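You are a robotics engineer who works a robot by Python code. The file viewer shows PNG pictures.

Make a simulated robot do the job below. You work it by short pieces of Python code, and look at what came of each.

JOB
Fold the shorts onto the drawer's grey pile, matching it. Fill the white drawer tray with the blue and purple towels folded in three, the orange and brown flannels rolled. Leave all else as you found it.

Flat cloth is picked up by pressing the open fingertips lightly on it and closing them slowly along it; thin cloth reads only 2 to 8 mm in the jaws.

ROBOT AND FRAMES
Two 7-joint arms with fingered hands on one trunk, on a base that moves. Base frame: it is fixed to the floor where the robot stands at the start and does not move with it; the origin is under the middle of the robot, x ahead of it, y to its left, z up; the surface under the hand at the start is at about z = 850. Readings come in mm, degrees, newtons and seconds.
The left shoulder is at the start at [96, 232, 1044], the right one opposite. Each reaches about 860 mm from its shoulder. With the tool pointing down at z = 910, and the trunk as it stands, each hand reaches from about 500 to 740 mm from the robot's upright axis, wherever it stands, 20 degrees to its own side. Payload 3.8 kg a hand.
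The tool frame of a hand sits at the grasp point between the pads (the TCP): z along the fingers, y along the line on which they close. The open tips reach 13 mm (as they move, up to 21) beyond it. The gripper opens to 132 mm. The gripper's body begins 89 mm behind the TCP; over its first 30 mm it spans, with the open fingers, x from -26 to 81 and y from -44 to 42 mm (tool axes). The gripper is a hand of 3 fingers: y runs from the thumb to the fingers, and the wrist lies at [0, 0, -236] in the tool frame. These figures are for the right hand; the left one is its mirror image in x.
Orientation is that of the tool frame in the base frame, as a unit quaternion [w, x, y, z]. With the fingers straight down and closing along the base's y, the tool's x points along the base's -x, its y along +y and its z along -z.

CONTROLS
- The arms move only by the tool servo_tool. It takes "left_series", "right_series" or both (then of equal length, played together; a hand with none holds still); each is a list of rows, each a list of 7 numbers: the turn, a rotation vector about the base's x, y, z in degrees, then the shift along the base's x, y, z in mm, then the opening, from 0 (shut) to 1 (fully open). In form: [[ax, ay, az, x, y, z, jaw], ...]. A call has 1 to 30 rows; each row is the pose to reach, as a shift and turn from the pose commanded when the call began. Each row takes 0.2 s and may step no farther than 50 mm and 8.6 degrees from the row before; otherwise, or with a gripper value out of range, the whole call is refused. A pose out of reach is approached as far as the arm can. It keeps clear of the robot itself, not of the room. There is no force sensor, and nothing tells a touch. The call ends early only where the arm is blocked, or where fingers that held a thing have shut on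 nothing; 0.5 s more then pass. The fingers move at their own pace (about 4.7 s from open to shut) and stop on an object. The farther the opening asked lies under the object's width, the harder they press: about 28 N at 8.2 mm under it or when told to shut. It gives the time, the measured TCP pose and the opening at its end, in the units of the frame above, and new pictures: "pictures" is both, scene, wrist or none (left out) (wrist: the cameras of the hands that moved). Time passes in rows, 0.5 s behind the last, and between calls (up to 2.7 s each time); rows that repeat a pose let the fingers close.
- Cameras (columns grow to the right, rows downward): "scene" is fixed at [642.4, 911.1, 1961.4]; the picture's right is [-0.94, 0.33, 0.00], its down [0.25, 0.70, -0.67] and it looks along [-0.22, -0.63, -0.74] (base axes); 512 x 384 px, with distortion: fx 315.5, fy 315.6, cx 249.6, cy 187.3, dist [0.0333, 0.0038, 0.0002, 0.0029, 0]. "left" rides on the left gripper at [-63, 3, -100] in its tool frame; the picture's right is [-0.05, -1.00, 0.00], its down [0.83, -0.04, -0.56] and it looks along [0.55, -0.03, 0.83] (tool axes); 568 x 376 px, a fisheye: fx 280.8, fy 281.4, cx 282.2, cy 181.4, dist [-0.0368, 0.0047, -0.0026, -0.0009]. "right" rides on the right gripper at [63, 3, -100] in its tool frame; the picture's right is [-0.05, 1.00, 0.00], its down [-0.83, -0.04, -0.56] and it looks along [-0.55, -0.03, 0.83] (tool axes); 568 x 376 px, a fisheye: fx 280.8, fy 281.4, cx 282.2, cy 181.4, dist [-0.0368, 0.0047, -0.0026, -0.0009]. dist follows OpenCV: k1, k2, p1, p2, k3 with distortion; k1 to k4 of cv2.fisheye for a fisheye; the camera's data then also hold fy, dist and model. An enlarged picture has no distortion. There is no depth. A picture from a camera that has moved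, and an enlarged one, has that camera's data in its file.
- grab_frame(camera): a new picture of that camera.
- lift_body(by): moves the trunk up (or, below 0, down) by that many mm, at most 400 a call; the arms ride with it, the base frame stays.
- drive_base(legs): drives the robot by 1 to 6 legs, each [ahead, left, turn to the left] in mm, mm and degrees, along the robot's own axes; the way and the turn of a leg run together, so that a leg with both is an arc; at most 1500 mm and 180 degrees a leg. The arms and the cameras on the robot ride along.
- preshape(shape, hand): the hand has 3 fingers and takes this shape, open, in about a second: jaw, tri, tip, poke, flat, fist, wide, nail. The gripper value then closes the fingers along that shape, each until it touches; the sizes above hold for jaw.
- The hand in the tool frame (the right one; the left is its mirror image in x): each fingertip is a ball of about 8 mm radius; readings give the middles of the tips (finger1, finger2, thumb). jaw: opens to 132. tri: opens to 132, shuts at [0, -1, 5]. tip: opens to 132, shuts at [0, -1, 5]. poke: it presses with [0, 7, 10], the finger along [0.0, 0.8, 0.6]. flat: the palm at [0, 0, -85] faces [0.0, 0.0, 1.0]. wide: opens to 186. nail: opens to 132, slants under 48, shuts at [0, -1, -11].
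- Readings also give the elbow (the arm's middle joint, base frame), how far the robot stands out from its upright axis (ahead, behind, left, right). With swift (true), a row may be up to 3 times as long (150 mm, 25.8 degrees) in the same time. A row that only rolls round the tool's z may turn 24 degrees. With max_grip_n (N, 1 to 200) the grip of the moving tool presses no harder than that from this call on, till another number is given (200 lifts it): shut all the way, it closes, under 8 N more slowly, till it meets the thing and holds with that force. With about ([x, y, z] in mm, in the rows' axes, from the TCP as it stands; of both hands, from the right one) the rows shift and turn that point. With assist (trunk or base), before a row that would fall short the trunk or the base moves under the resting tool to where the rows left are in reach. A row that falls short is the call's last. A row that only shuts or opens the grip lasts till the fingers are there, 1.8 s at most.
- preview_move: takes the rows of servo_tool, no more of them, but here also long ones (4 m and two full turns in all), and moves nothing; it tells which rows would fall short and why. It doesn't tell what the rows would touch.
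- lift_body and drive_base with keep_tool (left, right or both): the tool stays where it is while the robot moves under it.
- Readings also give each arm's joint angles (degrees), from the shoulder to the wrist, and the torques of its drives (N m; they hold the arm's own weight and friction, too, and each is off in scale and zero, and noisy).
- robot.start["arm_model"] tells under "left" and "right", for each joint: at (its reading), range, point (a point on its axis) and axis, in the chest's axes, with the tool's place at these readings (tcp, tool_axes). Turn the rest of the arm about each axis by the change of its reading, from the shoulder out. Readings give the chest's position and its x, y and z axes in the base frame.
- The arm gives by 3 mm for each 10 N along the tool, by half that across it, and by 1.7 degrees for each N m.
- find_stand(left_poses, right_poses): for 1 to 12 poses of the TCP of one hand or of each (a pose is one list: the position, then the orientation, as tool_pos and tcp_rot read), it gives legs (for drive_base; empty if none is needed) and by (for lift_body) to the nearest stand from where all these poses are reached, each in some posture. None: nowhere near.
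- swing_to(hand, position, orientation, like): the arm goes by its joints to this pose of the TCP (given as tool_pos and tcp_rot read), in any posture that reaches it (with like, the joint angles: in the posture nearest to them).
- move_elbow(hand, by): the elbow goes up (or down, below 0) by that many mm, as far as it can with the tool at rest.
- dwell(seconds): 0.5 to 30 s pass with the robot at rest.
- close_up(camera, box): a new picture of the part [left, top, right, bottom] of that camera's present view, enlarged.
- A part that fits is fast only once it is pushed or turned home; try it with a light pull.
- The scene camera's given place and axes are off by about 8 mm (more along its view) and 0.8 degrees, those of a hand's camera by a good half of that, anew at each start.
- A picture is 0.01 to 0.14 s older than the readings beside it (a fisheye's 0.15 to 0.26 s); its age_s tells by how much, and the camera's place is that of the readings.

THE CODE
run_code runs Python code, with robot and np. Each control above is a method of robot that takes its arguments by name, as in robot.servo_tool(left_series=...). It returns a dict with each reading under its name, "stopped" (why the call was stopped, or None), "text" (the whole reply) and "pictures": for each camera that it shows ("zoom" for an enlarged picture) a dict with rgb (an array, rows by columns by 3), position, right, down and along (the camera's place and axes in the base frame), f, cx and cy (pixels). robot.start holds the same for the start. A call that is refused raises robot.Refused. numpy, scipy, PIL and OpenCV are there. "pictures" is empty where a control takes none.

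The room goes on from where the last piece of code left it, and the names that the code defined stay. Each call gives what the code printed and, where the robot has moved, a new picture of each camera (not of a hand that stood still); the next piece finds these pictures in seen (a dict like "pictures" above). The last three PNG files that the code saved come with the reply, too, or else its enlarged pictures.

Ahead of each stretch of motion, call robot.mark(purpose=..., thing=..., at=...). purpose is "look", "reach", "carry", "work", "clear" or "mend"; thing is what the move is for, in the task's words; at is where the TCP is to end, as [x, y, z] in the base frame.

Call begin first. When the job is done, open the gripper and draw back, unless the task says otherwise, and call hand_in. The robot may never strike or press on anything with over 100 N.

Request:
begin()

```text
The code runs in /workdir/runs/start0.
time: 0.0
left_tool_pos: [438.1, -42.9, 1003.4]
left_tcp_rot: [-0.004, -0.003, 1.0, 0.0]
left_grip_width: 132.0
left_shape: jaw
left_fingertips: [[-11.9, 74.2, 5.8], [12.5, 73.6, 5.4], [-0.3, -75.3, 3.7]]
left_joint angles: [145.5, 39.5, -77.7, 89.6, -62.3, 96.2, -5.9]
left_joint torques: [17.36, 5.43, 4.81, -1.02, 0.01, -0.29, -0.06]
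left_elbow: [382.0, 246.9, 1194.9]
right_tool_pos: [401.0, -463.1, 997.0]
right_tcp_rot: [0.003, -0.002, 1.0, -0.001]
right_grip_width: 132.0
right_shape: jaw
right_fingertips: [[12.1, 74.5, 5.1], [-11.9, 74.1, 4.8], [-0.1, -74.7, 3.6]]
right_joint angles: [-58.5, 106.8, 111.9, 97.6, -71.8, 108.5, 111.8]
right_joint torques: [6.01, -1.28, 4.7, -1.16, 0.02, -0.01, -0.05]
right_elbow: [131.0, -541.0, 1129.1]
trunk travel left (down, up): [-330.0, 152.0]
robot x, y, heading: [1.2, 2.9, 0.1]
stands out: [520.0, 280.0, 310.0, 610.0]
chest position: [50.5, 0.0, 1029.6]
chest axes: [[0.8608, 0.0, -0.5089], [0.0, 1.0, 0.0], [0.5089, 0.0, 0.8608]]
at 0 s; pictures: scene, right, left
```

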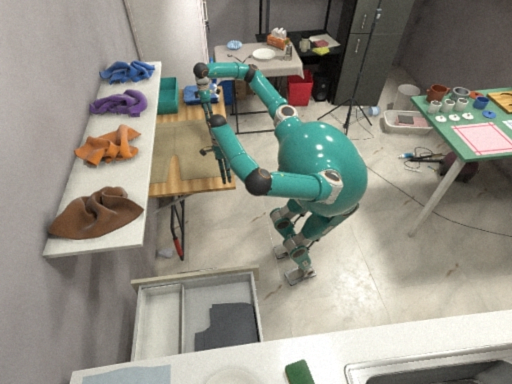

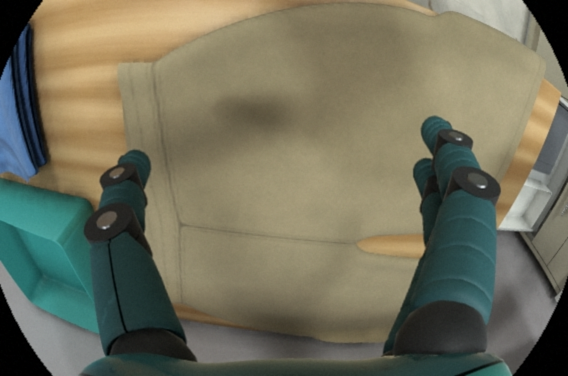

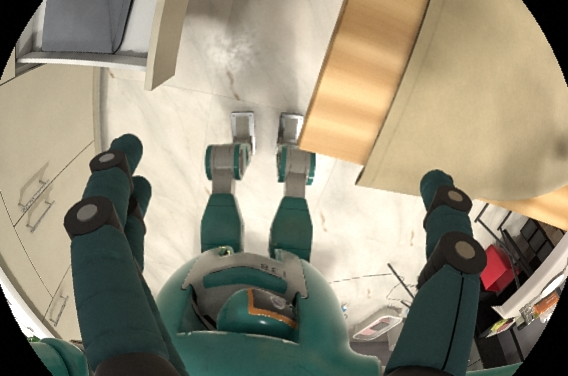

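```python
import numpy as np, cv2
from PIL import Image
print(robot.start.keys())
for k,v in robot.start['pictures'].items():
    print(k,{a:(b if a!='rgb' else b.shape) for a,b in v.items()})
print(robot.start['arm_model'])
z1=robot.close_up(camera='scene',box=[30,40,250,260])
z2=robot.close_up(camera='scene',box=[110,250,280,384])
z3=robot.close_up(camera='scene',box=[130,60,250,200])
print({a:(b if a!='rgb' else b.shape) for a,b in z1['pictures']['zoom'].items()})
```

```text
dict_keys(['stopped', 'text', 'time', 'left_tool_pos', 'left_tcp_rot', 'left_grip_width', 'left_shape', 'left_fingertips', 'left_joint angles', 'left_joint torques', 'left_elbow', 'right_tool_pos', 'right_tcp_rot', 'right_grip_width', 'right_shape', 'right_fingertips', 'right_joint angles', 'right_joint torques', 'right_elbow', 'trunk travel left (down, up)', 'robot x, y, heading', 'stands out', 'chest position', 'chest axes', 'pictures', 'arm_model'])
scene {'position': array([ 642.4,  911.1, 1961.4]), 'right': array([-0.9434,  0.3317,  0.    ]), 'down': array([ 0.2469,  0.7021, -0.6679]), 'along': array([-0.2215, -0.6301, -0.7443]), 'f': 315.5, 'cx': 249.6, 'cy': 187.3, 'fy': 315.6, 'dist': array([0.0333, 0.0038, 0.0002, 0.0029, 0.    ]), 'model': 'radial', 'age_s': 0.033, 'rgb': (384, 512, 3)}
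right {'position': array([ 337.8, -459.5, 1097.3]), 'right': array([ 0.0483,  0.9989, -0.0019]), 'down': array([ 0.8276, -0.039 ,  0.5601]), 'along': array([ 0.5594, -0.0286, -0.8285]), 'f': 280.8, 'cx': 282.2, 'cy': 181.4, 'fy': 281.4, 'dist': array([-0.0368,  0.0047, -0.0026, -0.0009]), 'model': 'fisheye', 'age_s': 0.213, 'rgb': (376, 568, 3)}
left {'position': array([ 499.9,  -38.9, 1103.6]), 'right': array([ 0.0562, -0.9984, -0.0014]), 'down': array([-0.8269, -0.0472,  0.5603]), 'along': array([-0.5596, -0.0303, -0.8283]), 'f': 280.8, 'cx': 282.2, 'cy': 181.4, 'fy': 281.4, 'dist': array([-0.0368,  0.0047, -0.0026, -0.0009]), 'model': 'fisheye', 'age_s': 0.232, 'rgb': (376, 568, 3)}
{'left': {'at': [145.48, 39.49, -77.66, 89.6, -62.31, 96.21, -5.87], 'range': [[-66.0, 170.0], [-23.0, 147.0], [-147.0, 147.0], [2.0, 144.0], [-164.0, 164.0], [-115.0, 115.0], [-172.0, 172.0]], 'point': [[20.0, 173.9, 0.0], [31.6, 231.9, 35.5], [82.3, 245.2, 116.8], [201.6, 246.9, 310.6], [220.7, 157.0, 349.4], [228.4, -43.0, 379.0], [256.0, -43.0, 331.5]], 'axis': [[0.0, -0.9553, -0.2955], [-0.8239, -0.1675, 0.5414], [-0.5243, -0.1373, -0.8404], [0.8508, -0.045, -0.5235], [-0.0378, 0.9885, -0.1463], [0.8594, 0.1069, 0.5001], [-0.5029, -0.0008, 0.8644]], 'slides': [False, False, False, False, False, False, False], 'tcp': [347.2, -42.8, 174.7], 'tool_axes': [[-0.8644, -0.0047, -0.5029], [-0.0045, 1.0, -0.0017], [0.5029, 0.0008, -0.8644]]}, 'right': {'at': [-58.52, 106.84, 111.86, 97.62, -71.82, 108.46, 111.79], 'range': [[-66.0, 170.0], [-23.0, 147.0], [-147.0, 147.0], [2.0, 144.0], [-164.0, 164.0], [-115.0, 115.0], [-172.0, 172.0]], 'point': [[20.0, -173.9, 0.0], [2.6, -240.0, 9.3], [2.1, -332.5, 37.6], [18.6, -541.5, 126.3], [77.2, -534.7, 206.7], [197.1, -462.5, 352.9], [225.3, -462.6, 305.7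]], 'axis': [[0.0, -0.9553, 0.2955], [-0.5221, 0.252, 0.8148], [-0.0052, -0.9563, 0.2925], [-0.8022, 0.1786, 0.5697], [0.5925, 0.3565, 0.7224], [-0.3207, 0.927, -0.1945], [0.5134, -0.0024, -0.8582]], 'slides': [False, False, False, False, False, False, False], 'tcp': [318.4, -463.1, 150.1], 'tool_axes': [[-0.8582, -0.0041, -0.5134], [-0.0023, 1.0, -0.0042], [0.5134, -0.0024, -0.8582]]}}
{'position': array([ 642.4,  911.1, 1961.4]), 'right': array([-0.9434,  0.3317,  0.    ]), 'down': array([ 0.2469,  0.7021, -0.6679]), 'along': array([-0.2215, -0.6301, -0.7443]), 'f': 553.9, 'cx': 446.1, 'cy': 256.6, 'age_s': 0.033, 'rgb': (384, 512, 3)}
at 0 s; pictures: 002_zoom.png, 003_zoom.png, 004_zoom.png
```

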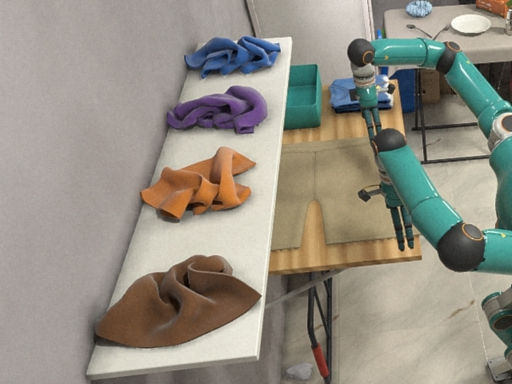

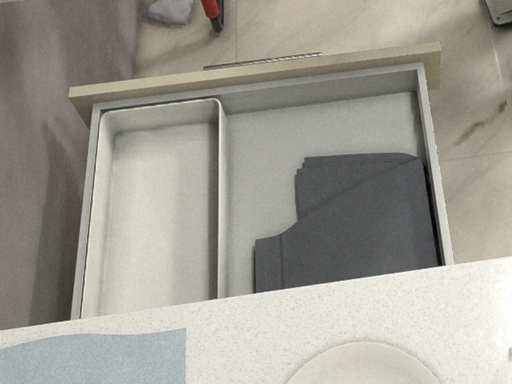

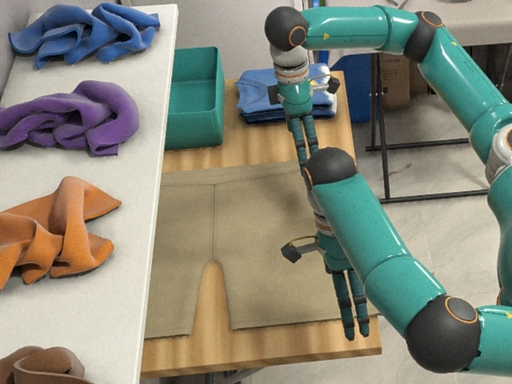

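```python
def ray(cam,u,v):
    m=cam.get('model',None)
    fx=cam['f'];fy=cam.get('fy',fx)
    K=np.array([[fx,0,cam['cx']],[0,fy,cam['cy']],[0,0,1.]])
    p=np.array([[[u,v]]],float)
    if m=='fisheye':
        xd=(u-cam['cx'])/fx; yd=(v-cam['cy'])/fy
        td=np.hypot(xd,yd); t=td; k=cam['dist']
        for _ in range(20):
            t=td/(1+k[0]*t**2+k[1]*t**4+k[2]*t**6+k[3]*t**8)
        s=np.sin(t)/max(td,1e-9)
        d=np.array([xd*s,yd*s,np.cos(t)])
    elif m=='radial':
        q=cv2.undistortPoints(p,K,np.array(cam['dist']))[0,0]; d=np.array([q[0],q[1],1])
    else:
        d=np.array([(u-cam['cx'])/fx,(v-cam['cy'])/fy,1])
    w=d[0]*np.array(cam['right'])+d[1]*np.array(cam['down'])+d[2]*np.array(cam['along'])
    return w/np.linalg.norm(w)
def onz(cam,u,v,z):
    d=ray(cam,u,v);o=np.array(cam['position']);return o+d*(z-o[2])/d[2]
def proj(cam,P):
    P=np.atleast_2d(np.array(P,float))-np.array(cam['position'])
    x=P@np.array(cam['right']);y=P@np.array(cam['down']);z=P@np.array(cam['along'])
    fx=cam['f'];fy=cam.get('fy',fx);m=cam.get('model',None)
    if m=='fisheye':
        r=np.hypot(x,y);t=np.arctan2(r,z);k=cam['dist']
        td=t*(1+k[0]*t**2+k[1]*t**4+k[2]*t**6+k[3]*t**8)
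        td=np.where(t>1.45,10,td)
        a=x/np.maximum(r,1e-9)*td;b=y/np.maximum(r,1e-9)*td
    elif m=='radial':
        a=x/z;b=y/z;k1,k2,p1,p2,k3=cam['dist'];r2=a*a+b*b
        g=1+k1*r2+k2*r2**2+k3*r2**3
        a,b=a*g+2*p1*a*b+p2*(r2+2*a*a),b*g+p1*(r2+2*b*b)+2*p2*a*b
    else:
        a=x/z;b=y/z
    return np.stack([a*fx+cam['cx'],b*fy+cam['cy']],-1)
def tri(*obs):
    A=np.zeros((3,3));b=np.zeros(3)
    for cam,u,v in obs:
        d=ray(cam,u,v);M=np.eye(3)-np.outer(d,d);A+=M;b+=M@np.array(cam['position'])
    p=np.linalg.solve(A,b)
    res=[np.linalg.norm((np.eye(3)-np.outer(ray(c,u,v),ray(c,u,v)))@(p-np.array(c['position']))) for c,u,v in obs]
    return p.round(1),np.round(res,1)
def ortho(cam,z,xr,yr,s=1.0,grid=50):
    # picture: up = +x, left = +y
    xs=np.arange(xr[1],xr[0],-1/s);ys=np.arange(yr[1],yr[0],-1/s)
    X,Y=np.meshgrid(xs,ys,indexing='ij')
    uv=proj(cam,np.stack([X.ravel(),Y.ravel(),np.full(X.size,z)],1)).reshape(X.shape+(2,)).astype(np.float32)
    im=cv2.remap(np.ascontiguousarray(cam['rgb']),uv[...,0],uv[...,1],cv2.INTER_CUBIC)
    if grid:
        ov=im.copy()
        for x in range(int(np.ceil(xr[0]/grid)*grid),int(xr[1])+1,grid):
            r=int(round((xr[1]-x)*s));cv2.line(ov,(0,r),(im.shape[1],r),(255,255,0),1)
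        for y in range(int(np.ceil(yr[0]/grid)*grid),int(yr[1])+1,grid):
            c=int(round((yr[1]-y)*s));cv2.line(ov,(c,0),(c,im.shape[0]),(255,255,0),1)
        im=cv2.addWeighted(ov,0.3,im,0.7,0)
        for x in range(int(np.ceil(xr[0]/grid)*grid),int(xr[1])+1,grid):
            r=int(round((xr[1]-x)*s));cv2.putText(im,str(x),(2,r-2),0,0.38,(255,0,0),1)
        for y in range(int(np.ceil(yr[0]/grid)*grid),int(yr[1])+1,grid):
            c=int(round((yr[1]-y)*s));cv2.putText(im,str(y),(c+1,im.shape[0]-4),0,0.35,(255,0,0),1)
    return im
def save(im,name,scale=1):
    if scale!=1: im=cv2.resize(im,None,fx=scale,fy=scale,interpolation=cv2.INTER_CUBIC)
    Image.fromarray(im).save(name)
def zoom(c,box): return robot.close_up(camera=c,box=box)['pictures']['zoom']
S0=robot.start['pictures']
zg=zoom('scene',[185,285,275,360])
zl=zoom('left',[0,0,200,130])
zr=zoom('right',[470,60,568,290])
save(zg['rgb'],'a.png',2);save(zl['rgb'],'b.png',1.5);save(zr['rgb'],'c.png',1.5)
```

```text
at 0 s; pictures: a.png, b.png, c.png
```

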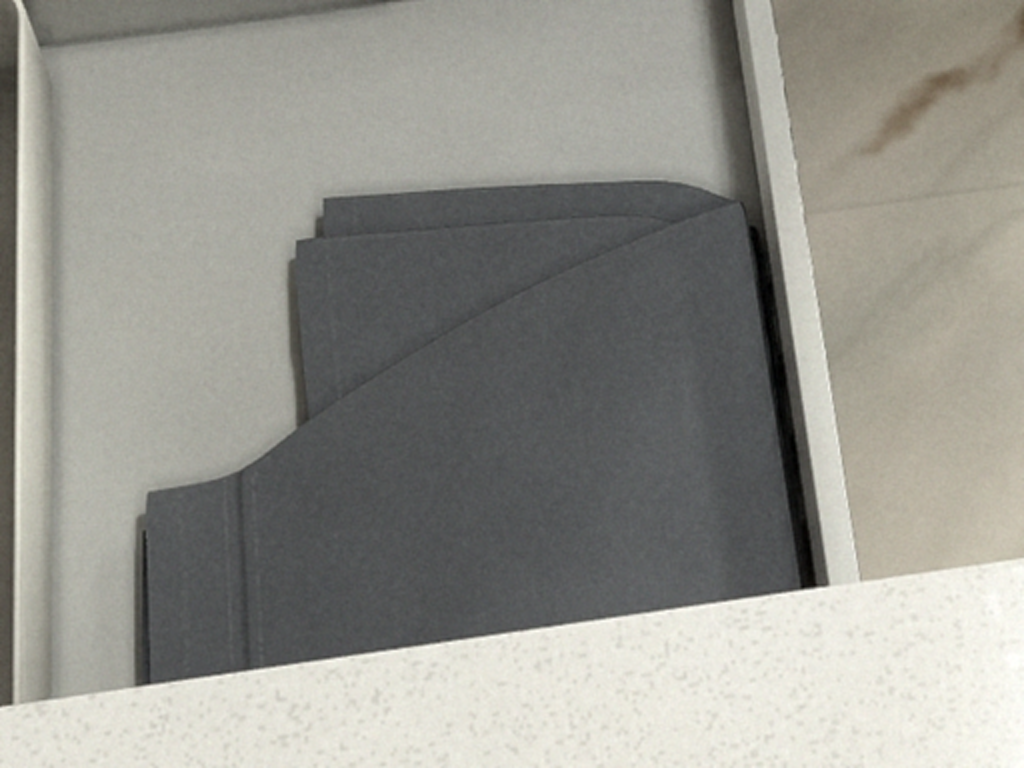

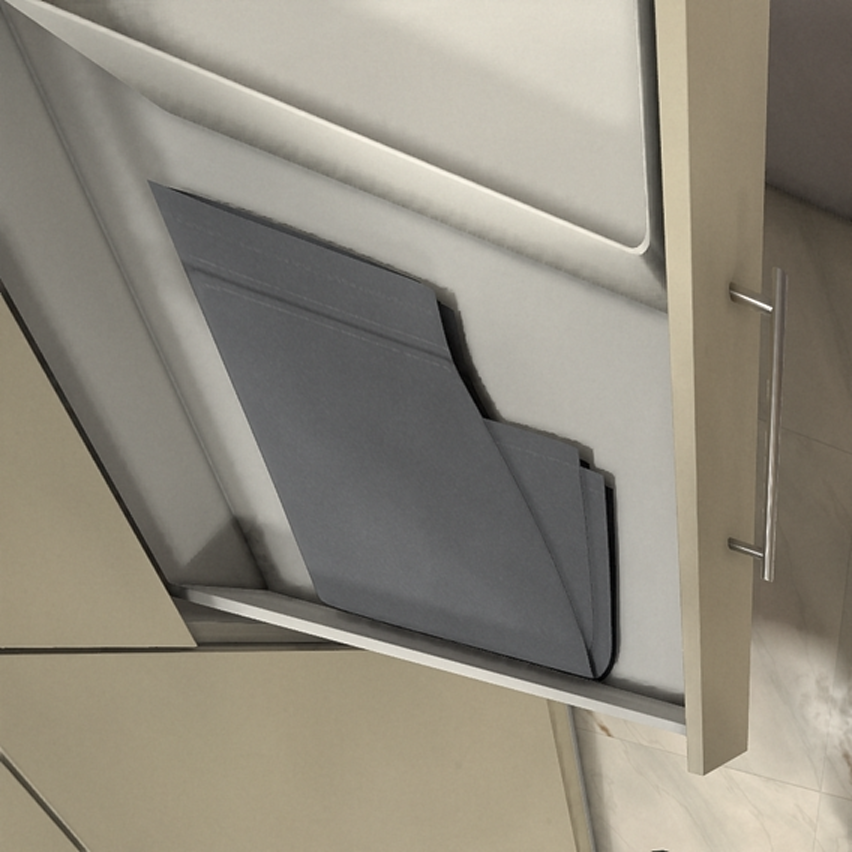

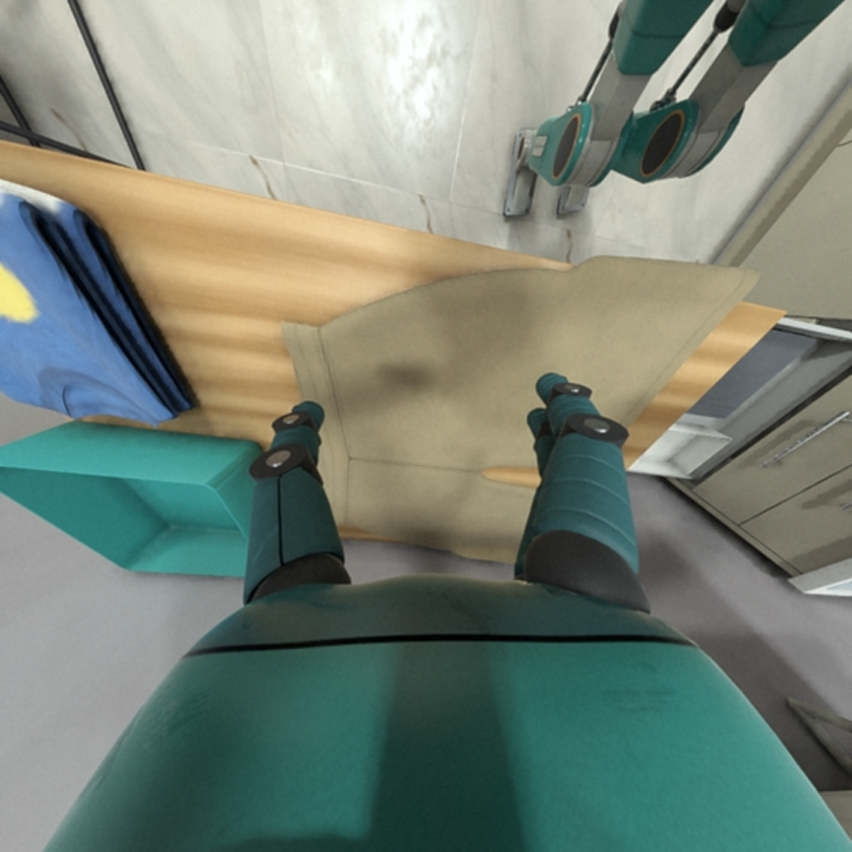

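```python
for z in (zl,zr): print({a:(b if a!='rgb' else b.shape) for a,b in z.items()})
a=ortho(S0['right'],850,(250,1000),(-950,50),0.9)
b=ortho(S0['left'],850,(250,1000),(-950,50),0.9)
zt=zoom('scene',[130,60,250,200])
c=ortho(zt,850,(250,1000),(-950,50),0.9)
save(a,'a.png');save(b,'b.png');save(c,'c.png')
```

```text
{'position': array([ 499.9,  -38.9, 1103.6]), 'right': array([ 0.0562, -0.9984, -0.0014]), 'down': array([-0.8269, -0.0472,  0.5603]), 'along': array([-0.5596, -0.0303, -0.8283]), 'f': 290.8, 'cx': 623.5, 'cy': 623.5, 'age_s': 0.232, 'rgb': (568, 568, 3)}
{'position': array([ 337.8, -459.5, 1097.3]), 'right': array([ 0.0483,  0.9989, -0.0019]), 'down': array([ 0.8276, -0.039 ,  0.5601]), 'along': array([ 0.5594, -0.0286, -0.8285]), 'f': 132.4, 'cx': 283.8, 'cy': 283.8, 'age_s': 0.213, 'rgb': (568, 568, 3)}
at 0 s; pictures: a.png, b.png, c.png
```

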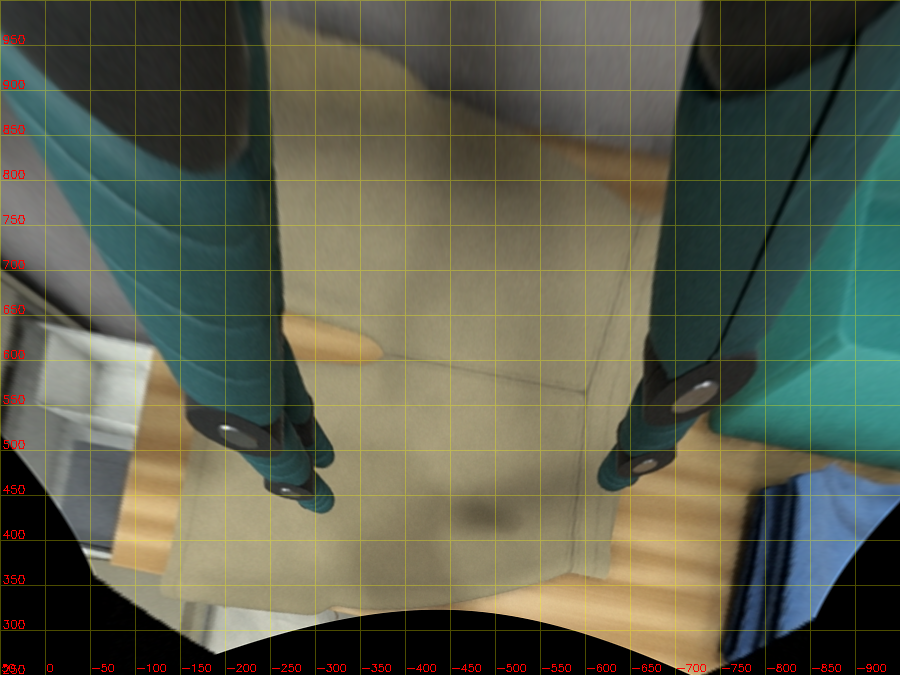

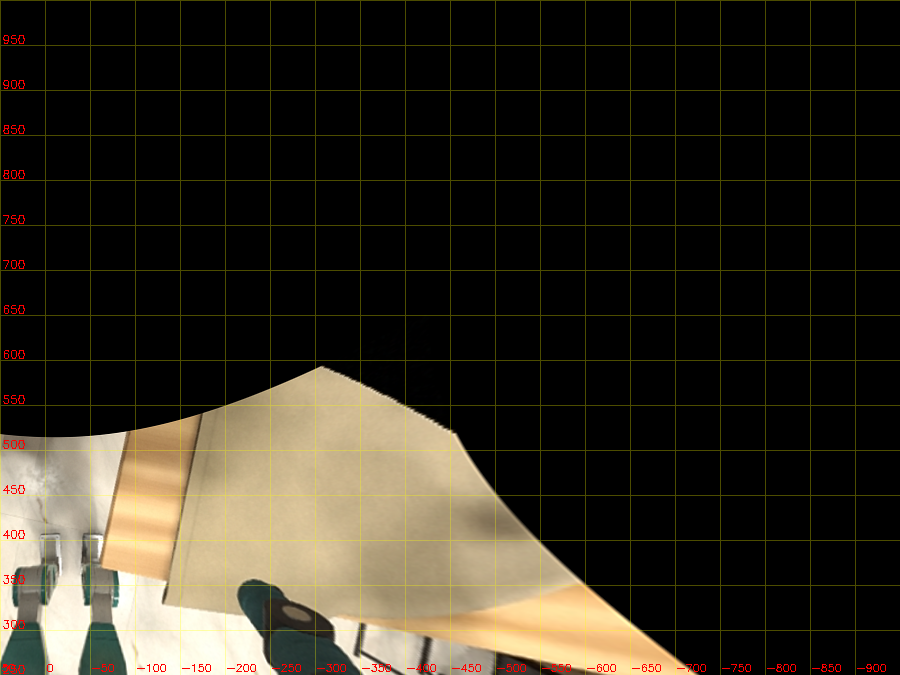

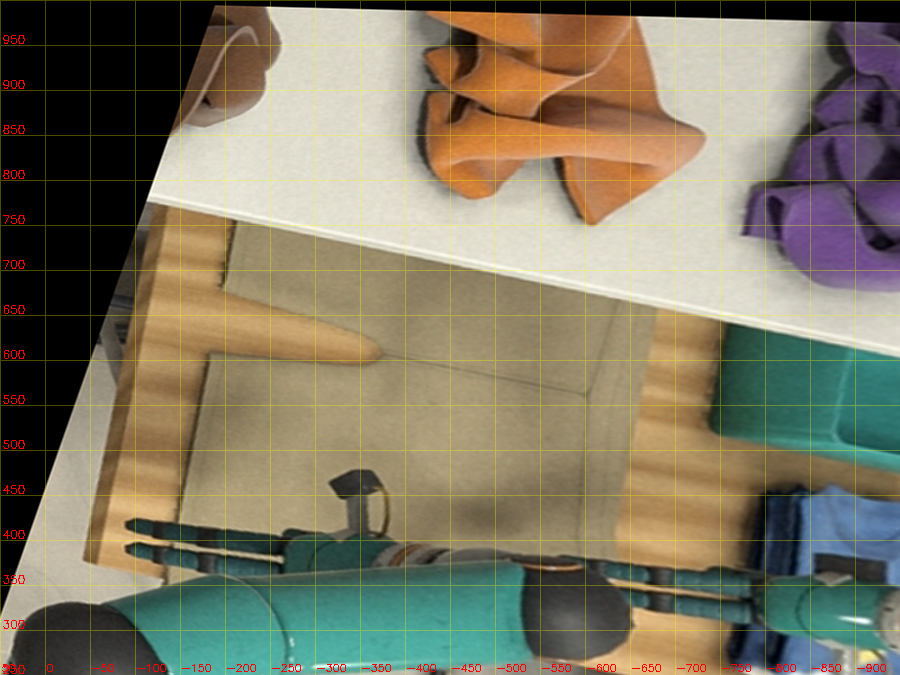

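```python
print('waist near',tri((zg,74,246),(zl,434/1.5,284/1.5)))
print('fold near',tri((zg,371,101),(zl,597/1.5,680/1.5)))
print('hem1',tri((zg,148.5,120.5),(zl,579/1.5,445/1.5)))
print('hem2',tri((zg,162,99),(zl,604/1.5,473/1.5)))
zd=zoom('scene',[120,255,280,375])
zl2=zoom('left',[0,0,200,60])
save(zd['rgb'],'a.png',2);save(zl2['rgb'],'b.png',1.5)
zs=zoom('scene',[20,20,260,300]);save(zs['rgb'],'c.png',2)
```

```text
waist near (array([721.5, 398.2, 492.1]), array([2.8, 2.8]))
fold near (array([438.1, 367. , 495.7]), array([1., 1.]))
hem1 (array([634.3, 314.7, 489.6]), array([2.1, 2.1]))
hem2 (array([617.3, 299. , 486.9]), array([1.5, 1.5]))
at 0 s; pictures: a.png, b.png, c.png
```

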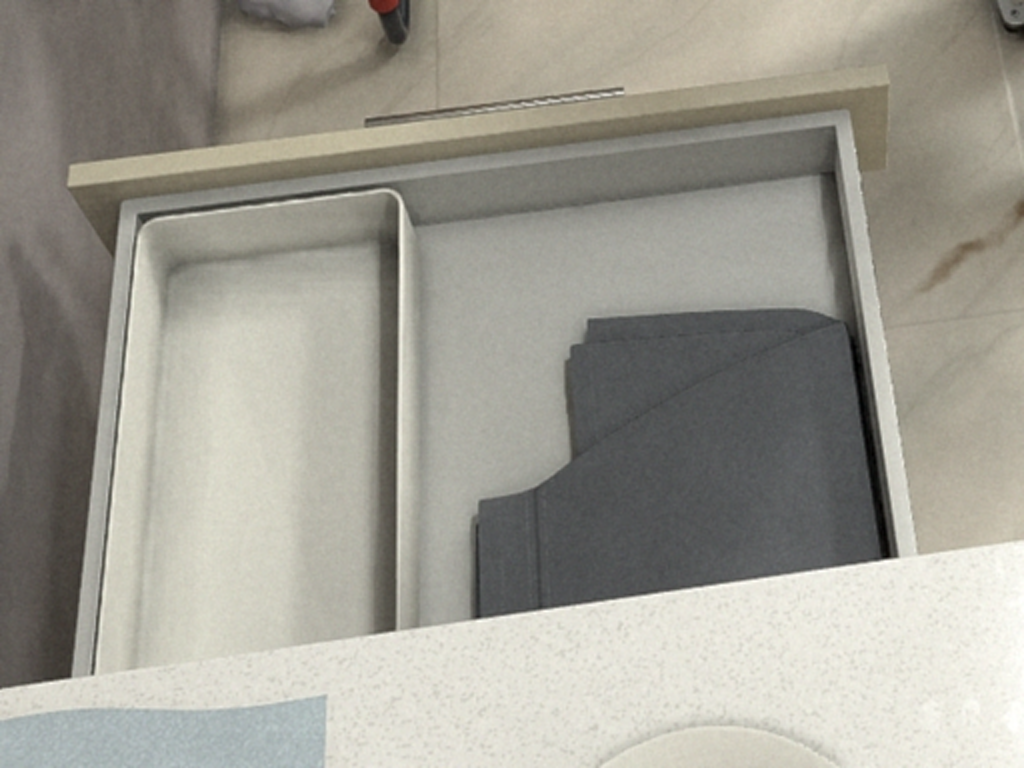

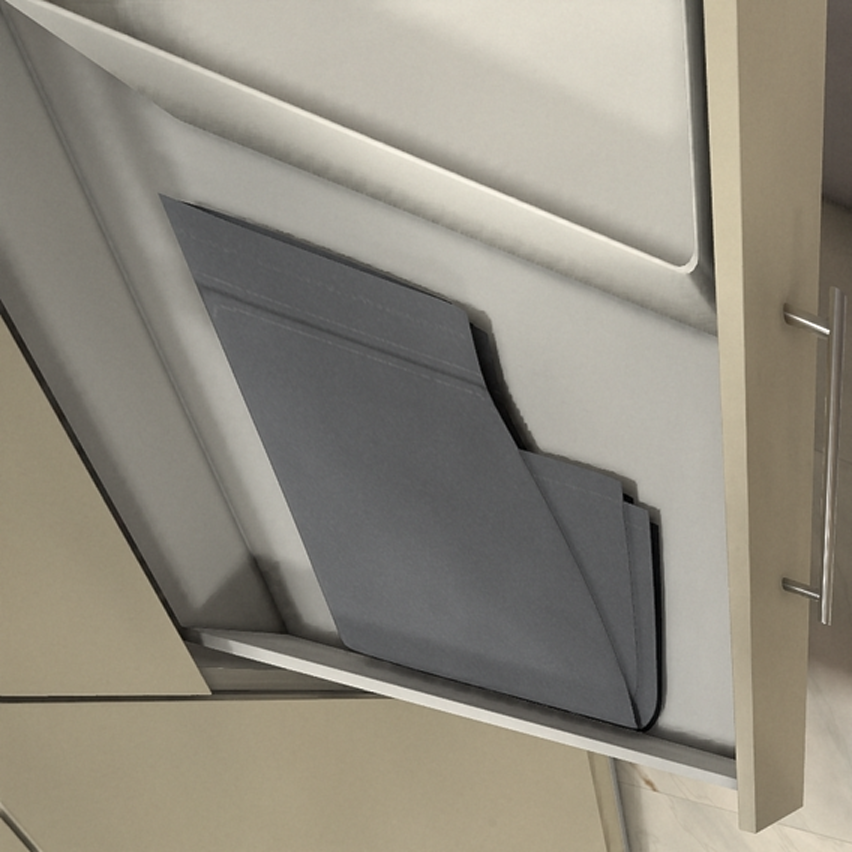

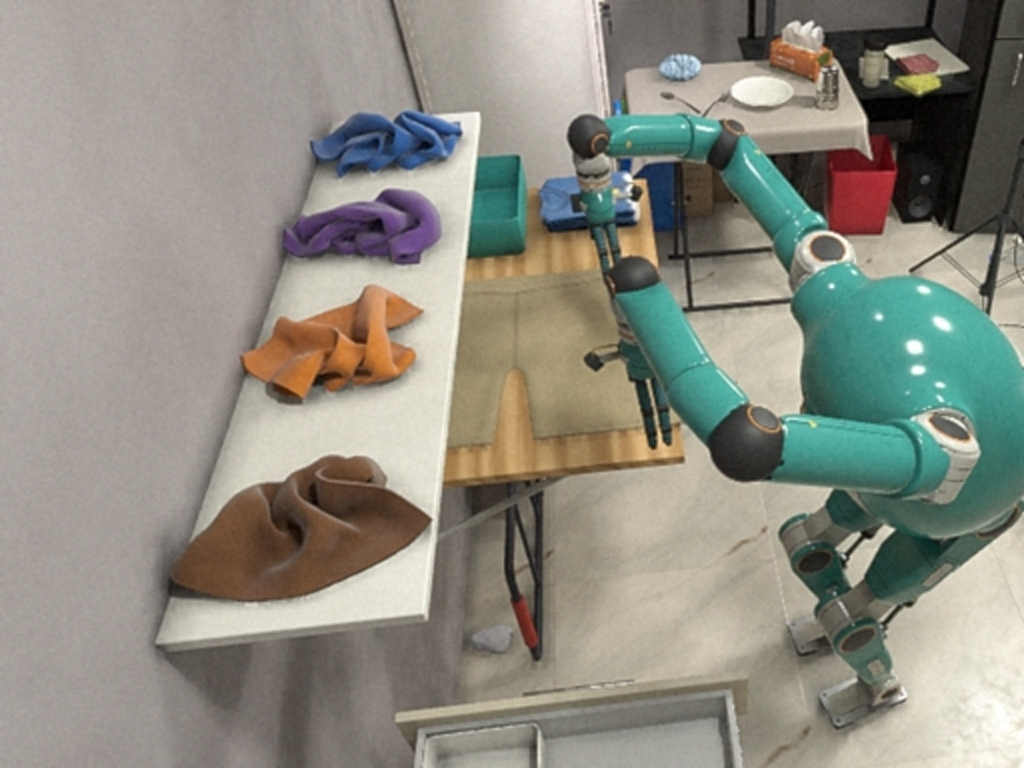

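```python
TH=np.radians(-10.7)
U=np.array([np.cos(TH),np.sin(TH),0]);V=np.array([-np.sin(TH),np.cos(TH),0]);Z=np.array([0,0,1.])
def W(u,v,z): return U*u+V*v+Z*z
def R_(p): p=np.array(p,float);return np.array([p@U,p@V,p[2]]).round(1)
def rcam(cam):
    c=dict(cam)
    for k in ('position','right','down','along'):
        p=np.array(cam[k],float);c[k]=np.array([p@U,p@V,p[2]])
    return c
def orth(cam,z,ur,vr,s=1.0,grid=50): return ortho(rcam(cam),z,ur,vr,s,grid)
def on(cam,u,v,z): return R_(onz(cam,u,v,z))
def trir(*o):
    p,r=tri(*o);return R_(p),r
save(np.hstack([orth(zl,492,(280,950),(280,850),1.0),orth(zd,492,(280,950),(280,850),1.0)]),'a.png')
for n,p in dict(wn=(434,284),wf=(148,180),fn=(597,680),ff=(318,597),h1=(579,445),h2=(604,473)).items(): print(n,on(zl,p[0]/1.5,p[1]/1.5,492))
print('drawer front corner top',trir((zd,887/2,66/2),(zl,748/1.5,750/1.5)),trir((zd,887/2,66/2),(zl,703/1.5,775/1.5)),trir((zd,887/2,85/2),(zl,690/1.5,772/1.5)))
print('tray corner',trir((zd,397/2,193/2),(zl,645/1.5,249/1.5)))
print('handle',trir((zd,624/2,91/2),(zl,769/1.5,580/1.5)),trir((zd,366/2,122/2),(zl,780/1.5,269/1.5)))
print('wall/floor',on(zd,218/2,10/2,0),on(zd,212/2,140/2,0),on(zs,463/2,600/2,0))
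for z in (1100,1150,1200,1250,1300): print(z,[on(zs,p[0]/2,p[1]/2,z) for p in [(158,643),(428,613),(480,113),(330,122)]])
save(orth(S0['scene'],0,(-900,1200),(-1500,1000),0.4,100),'b.png')
```

```text
wn [637.9 525.3 492. ]
wf [639.1 723.5 492. ]
fn [360.5 444.3 492. ]
ff [371.6 731.2 492. ]
h1 [566.7 425.6 492. ]
h2 [552.1 405.5 492. ]
drawer front corner top (array([314. , 257.1, 512. ]), array([14.1, 14.1])) (array([307. , 287.1, 577.5]), array([0.5, 0.5])) (array([308.3, 301.9, 577.3]), array([2., 2.]))
tray corner (array([677.9, 321. , 552.9]), array([1., 1.]))
handle (array([507.1, 240.1, 506.5]), array([0., 0.])) (array([708.1, 237.3, 509.3]), array([1.4, 1.4]))
wall/floor [ 951.9 -192.3    0. ] [950.7 -38.4   0. ] [ 949.7 -330.9    0. ]
1100 [array([1009.7,  429.6, 1100. ]), array([ 715. ,  435.4, 1100. ]), array([ 695.5, -766.7, 1100. ]), array([ 994.9, -773.9, 1100. ])]
1150 [array([ 977.9,  463.6, 1150. ]), array([ 700.3,  469. , 1150. ]), array([ 682. , -663.3, 1150. ]), array([ 964. , -670.1, 1150. ])]
1200 [array([ 946.1,  497.5, 1200. ]), array([ 685.6,  502.6, 1200. ]), array([ 668.4, -559.9, 1200. ]), array([ 933. , -566.3, 1200. ])]
1250 [array([ 914.3,  531.5, 1250. ]), array([ 671. ,  536.2, 1250. ]), array([ 654.9, -456.5, 1250. ]), array([ 902.1, -462.5, 1250. ])]
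1300 [array([ 882.5,  565.4, 1300. ]), array([ 656.3,  569.9, 1300. ]), array([ 641.3, -353.1, 1300. ]), array([ 871.2, -358.7, 1300. ])]
at 0 s; pictures: a.png, b.png
```

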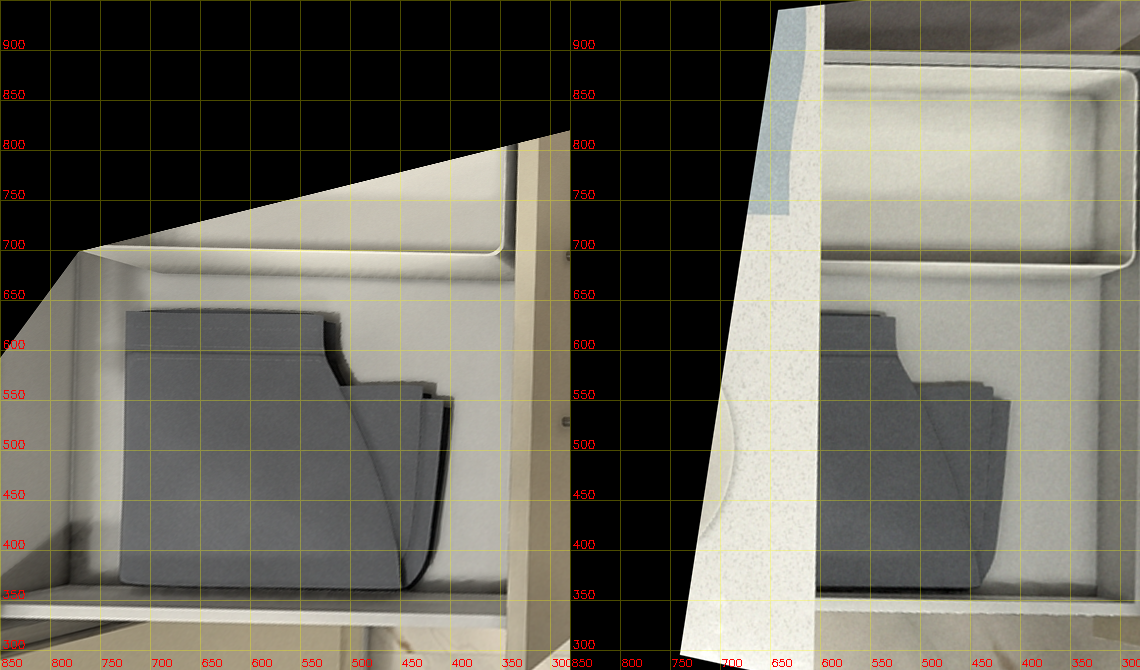

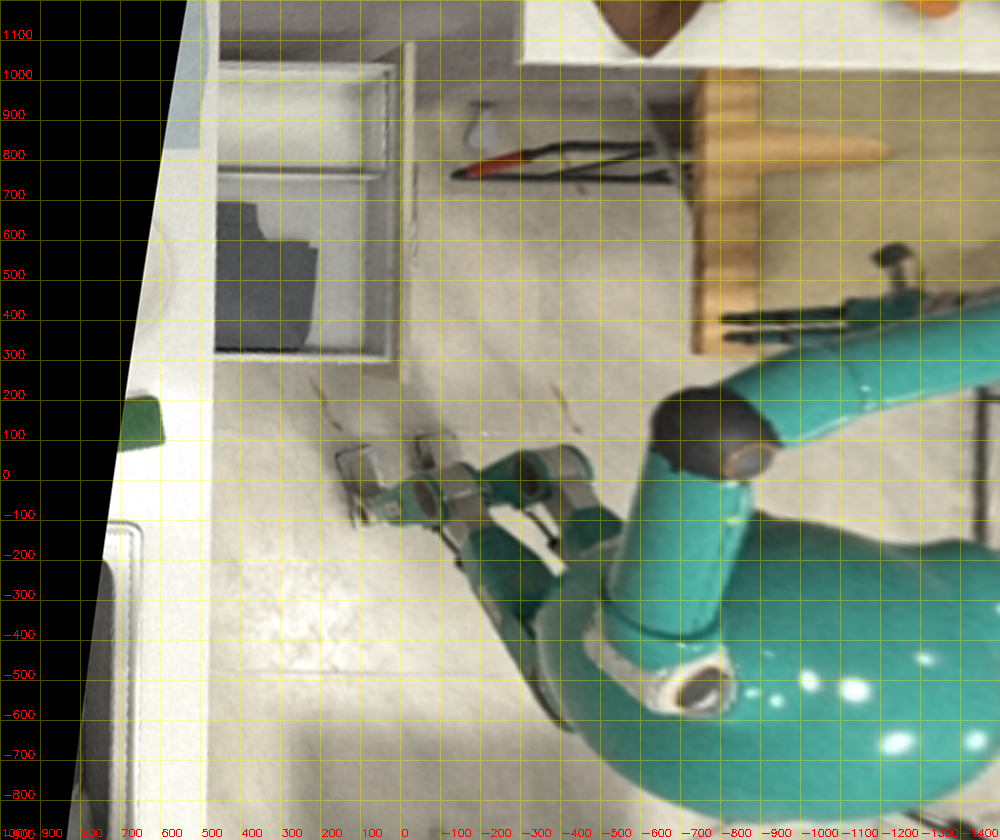

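```python
zrw=zoom('right',[0,0,568,376]); zlw=zoom('left',[284,0,568,376])
a=orth(zrw,852,(300,1050),(-700,50),0.9);b=orth(zt,852,(300,1050),(-700,50),0.9)
save(np.hstack([a,b]),'a.png')
ims=[]
for box in ([40,175,150,250],[65,115,150,175],[85,80,155,125],[95,50,160,95]):
    z=zoom('scene',box);ims.append(z['rgb'])
save(np.vstack([np.hstack(ims[:2]),np.hstack(ims[2:])]),'b.png',1.3)
save(orth(zs,1205,(620,1000),(-620,540),1.1),'c.png')
r=robot.preview_move(left_series=[[0,0,0,50,0,-100,0.5]])
print(r)
```

```text
{'stopped': None, 'text': 'every row is in reach\nleft fingertips at the last pose, as now bent (base frame): [[500.0, 31.0, 898.0], [476.0, 31.0, 899.0], [488.0, -118.0, 899.0]]', 'every row is in reach': '', 'left fingertips at the last pose, as now bent (base frame)': [[500.0, 31.0, 898.0], [476.0, 31.0, 899.0], [488.0, -118.0, 899.0]], 'pictures': {}}
at 0 s; pictures: scene, a.png, b.png, c.png
```

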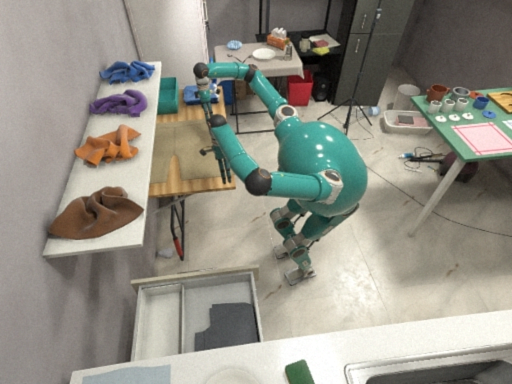

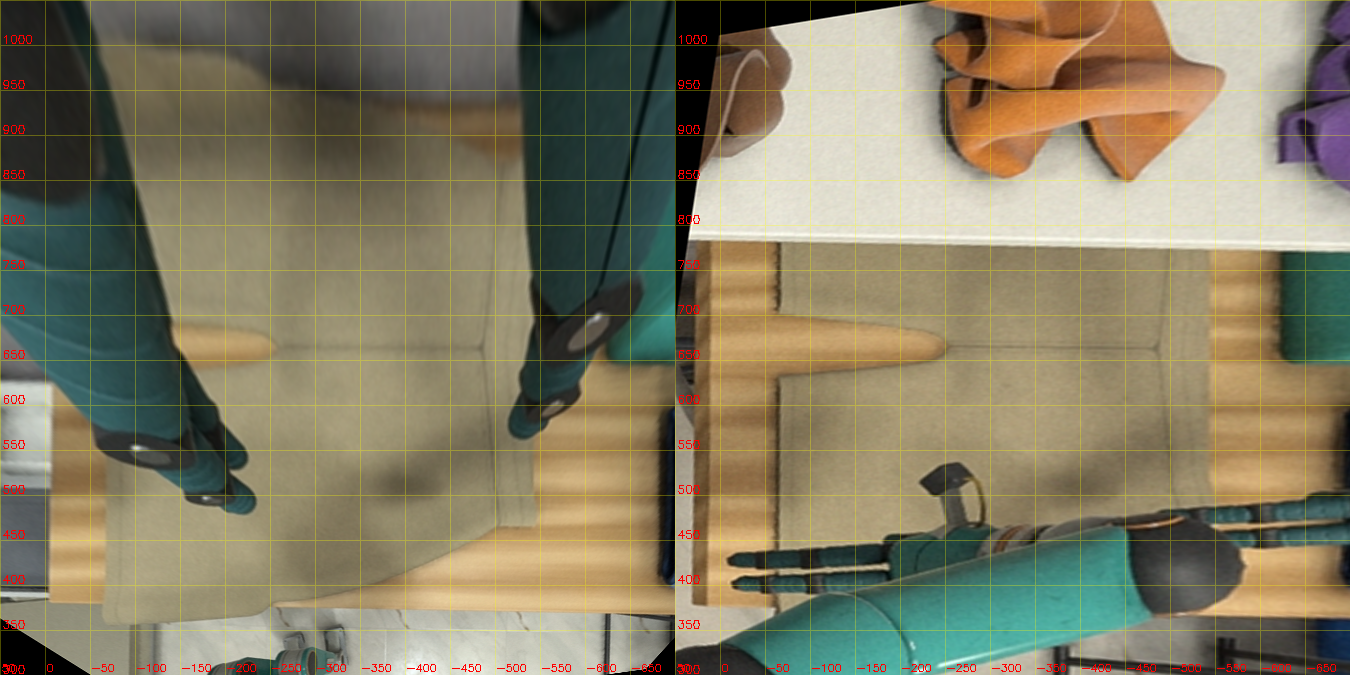

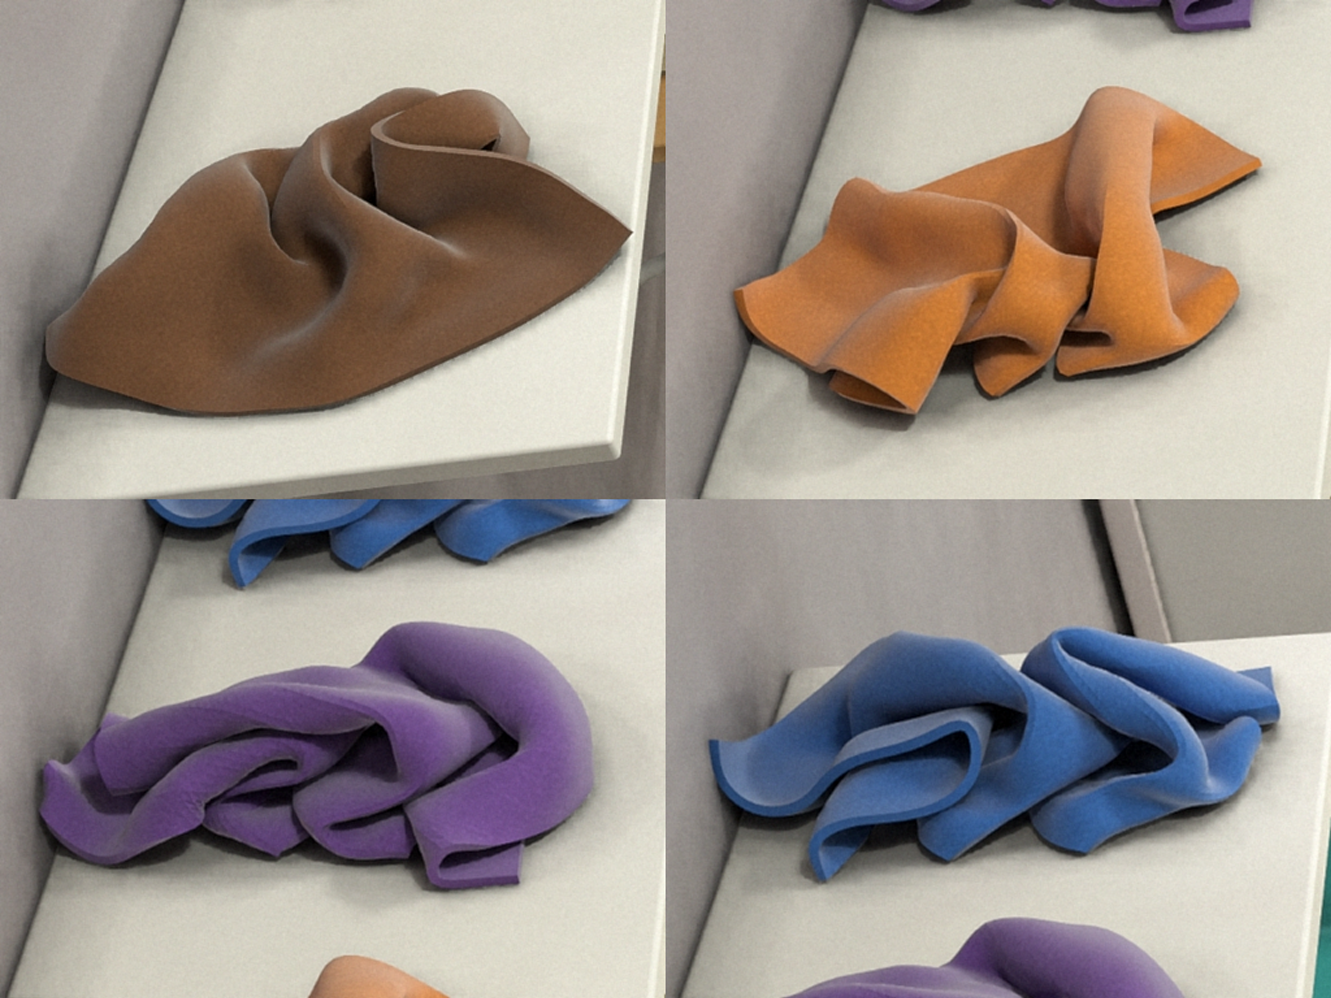

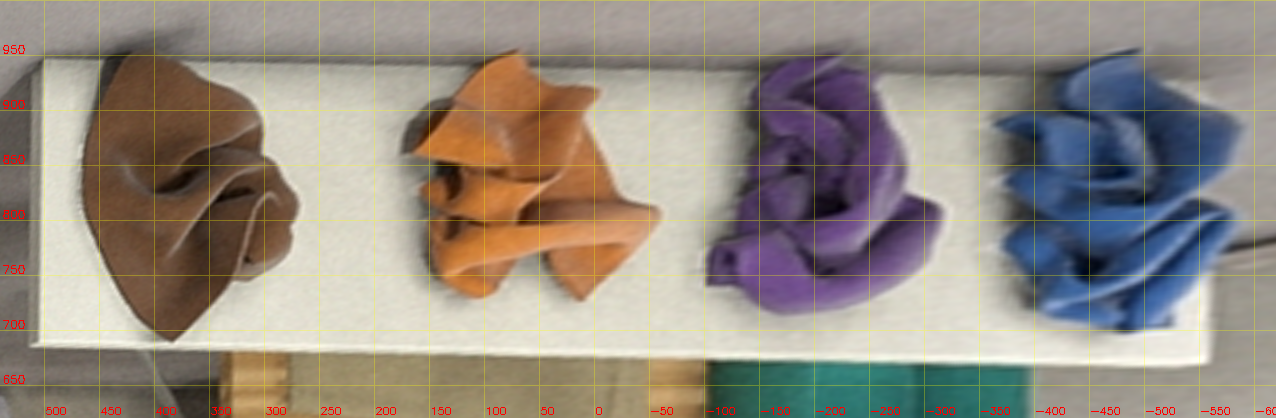

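```python
from scipy.spatial.transform import Rotation as Rot, Slerp
from scipy.optimize import least_squares
AM=robot.start['arm_model']
def fk(h,q,pts=False):
    m=AM[h];R=np.eye(3);t=np.zeros(3);P=[]
    for i in range(7):
        p=np.array(m['point'][i]);a=np.array(m['axis'][i]);a=a/np.linalg.norm(a)
        P.append(R@p+t)
        Ri=Rot.from_rotvec(a*np.radians(q[i]-m['at'][i])).as_matrix()
        t=R@(p-Ri@p)+t;R=R@Ri
    T=R@np.array(m['tcp'])+t;A=R@np.array(m['tool_axes']).T
    return (T,A,np.array(P)) if pts else (T,A)
ROOM=np.stack([U,V,Z],1)   # room -> base
def q2R(q): return Rot.from_quat([q[1],q[2],q[3],q[0]]).as_matrix()
def R2q(R): q=Rot.from_matrix(R).as_quat();return [float(q[3]),float(q[0]),float(q[1]),float(q[2])]
def ori(yaw,tilt=0,az=0):
    # room frame. yaw: direction of tool y (thumb->fingers), deg from +u to +v; then lean so the fingers point toward azimuth az by tilt
    y=np.array([np.cos(np.radians(yaw)),np.sin(np.radians(yaw)),0]);z=np.array([0,0,-1.]);x=np.cross(y,z)
    R=np.stack([x,y,z],1)
    d=np.array([np.cos(np.radians(az)),np.sin(np.radians(az)),0])
    return Rot.from_rotvec(np.cross(z,d)*np.radians(tilt)).as_matrix()@R
def bp(p,R): return [float(x) for x in ROOM@np.array(p,float)]+R2q(ROOM@R)
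ST=dict(robot.start)
def chest(st=None):
    st=st or ST
    return ROOM.T@np.array(st['chest position']),ROOM.T@np.array(st['chest axes']).T
def ik(h,p,R,ch=None,q0=None,wq=0.02):
    c,A=ch or chest();pl=A.T@(np.array(p,float)-c);Rl=A.T@R
    rg=np.array(AM[h]['range']);q0=np.clip(np.array(q0 if q0 is not None else ST[h+'_joint angles'],float),rg[:,0]+2.1,rg[:,1]-2.1)
    def f(q):
        T,B=fk(h,q);return np.r_[T-pl,Rot.from_matrix(B@Rl.T).as_rotvec()*200,(q-q0)*wq]
    s=least_squares(f,q0,bounds=(rg[:,0]+2,rg[:,1]-2),max_nfev=60)
    T,B,P=fk(h,s.x,True)
    return s.x,np.linalg.norm(s.fun[:6]),(P@A.T+c)
c,A=chest()
for h in ('left','right'):
    T,B,P=fk(h,ST[h+'_joint angles'],True);print(h,(A@T+c).round(1),R_(ST[h+'_tool_pos']),(P@A.T+c).round())
for yl in (0,180,90,-90):
    yr=-yl
    L=[bp((385,-90,870),ori(yl)),bp((750,-90,880),ori(yl,40))]
    Rr=[bp((480,-520,870),ori(yr)),bp((650,-520,880),ori(yr,30))]
    print(yl,robot.find_stand(left_poses=L[:1],right_poses=Rr[:1])['text'],'|',robot.find_stand(left_poses=L,right_poses=Rr)['text'])
```

```text
left [ 438.7   39.4 1003.3] [ 438.4   39.2 1003.4] [[  34.  183. 1019.]
 [  51.  246. 1044.]
 [ 132.  275. 1088.]
 [ 330.  314. 1194.]
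 [ 382.  232. 1218.]
 [ 440.   39. 1240.]
 [ 440.   39. 1185.]]
right [ 479.8 -380.8  997.2] [ 480.  -380.6  997. ] [[  99. -158. 1019.]
 [ 101. -225. 1036.]
 [ 132. -313. 1061.]
 [ 229. -508. 1129.]
 [ 317. -484. 1168.]
 [ 478. -381. 1233.]
 [ 479. -381. 1178.]]
0 legs: []
by: 0.0 | legs: [[75.0, -150.0, 0.0]]
by: 0.0
180 legs: []
by: 0.0 | legs: [[75.0, -150.0, 0.0]]
by: 0.0
90 legs: []
by: 0.0 | legs: [[75.0, -150.0, 0.0]]
by: 0.0
-90 legs: []
by: 0.0 | legs: [[75.0, -150.0, 0.0]]
by: 0.0
at 0 s; pictures: scene
```

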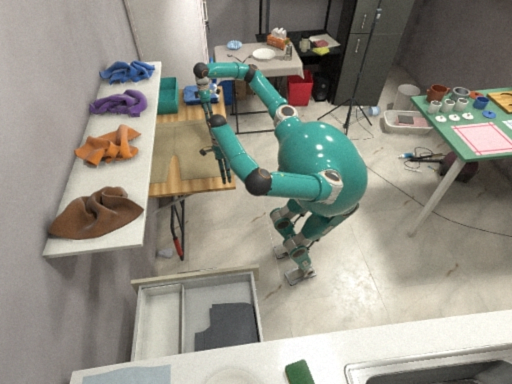

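```python
ch0=(np.array(ST['chest position']),np.array(ST['chest axes']).T)  # robot-frame chest
for h,s in (('right',-1),('left',1)):
  for yaw in ((0,180) ):
    for tilt in (-20,0,20,40):
        out=[]
        q=[-58,107,112,98,-72,108,112] if h=='right' else [58+0,107,-112,98,72,108,-112]
        for x in range(150,950,50):
            best=None
            for q0 in (q,ST[h+'_joint angles'],[20,60,0,90,0,60,0]):
                qq,e,P=ik(h,(x,s*215,870),ori(yaw,tilt),ch0,q0)
                if best is None or e<best[1]: best=(qq,e,P)
                if e<1.5: break
            if best[1]<1.5: out.append(x)
        print(h,yaw,tilt,out[:1],out[-1:])
print(robot.preview_move(right_series=[[0,0,0,-50,250,-120,0.5],[0,0,0,-100,250,-120,0.5],[0,0,0,-150,250,-120,0.5],[0,0,0,-200,250,-120,0.5]])['text'])
```

```text
right 0 -20 [250] [600]
right 0 0 [350] [700]
right 0 20 [400] [800]
right 0 40 [500] [850]
right 180 -20 [250] [600]
right 180 0 [350] [700]
right 180 20 [400] [800]
right 180 40 [500] [850]
left 0 -20 [250] [600]
left 0 0 [350] [700]
left 0 20 [400] [800]
left 0 40 [500] [850]
left 180 -20 [250] [600]
left 180 0 [350] [700]
left 180 20 [400] [800]
left 180 40 [500] [850]
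right hand would fall short: row 3, 4 (row 3: joint 4, 7 at its end (1 is at the shoulder); short by 42.0 mm and 0.0 degrees; the last pose is in reach with the trunk moved by -150.0 mm; with assist the robot looks for a place from which the rows are in reach)
right fingertips at the last pose, as now bent (base frame): [[189.0, -139.0, 872.0], [213.0, -139.0, 872.0], [201.0, -288.0, 873.0]]
at 0 s; pictures: scene
```

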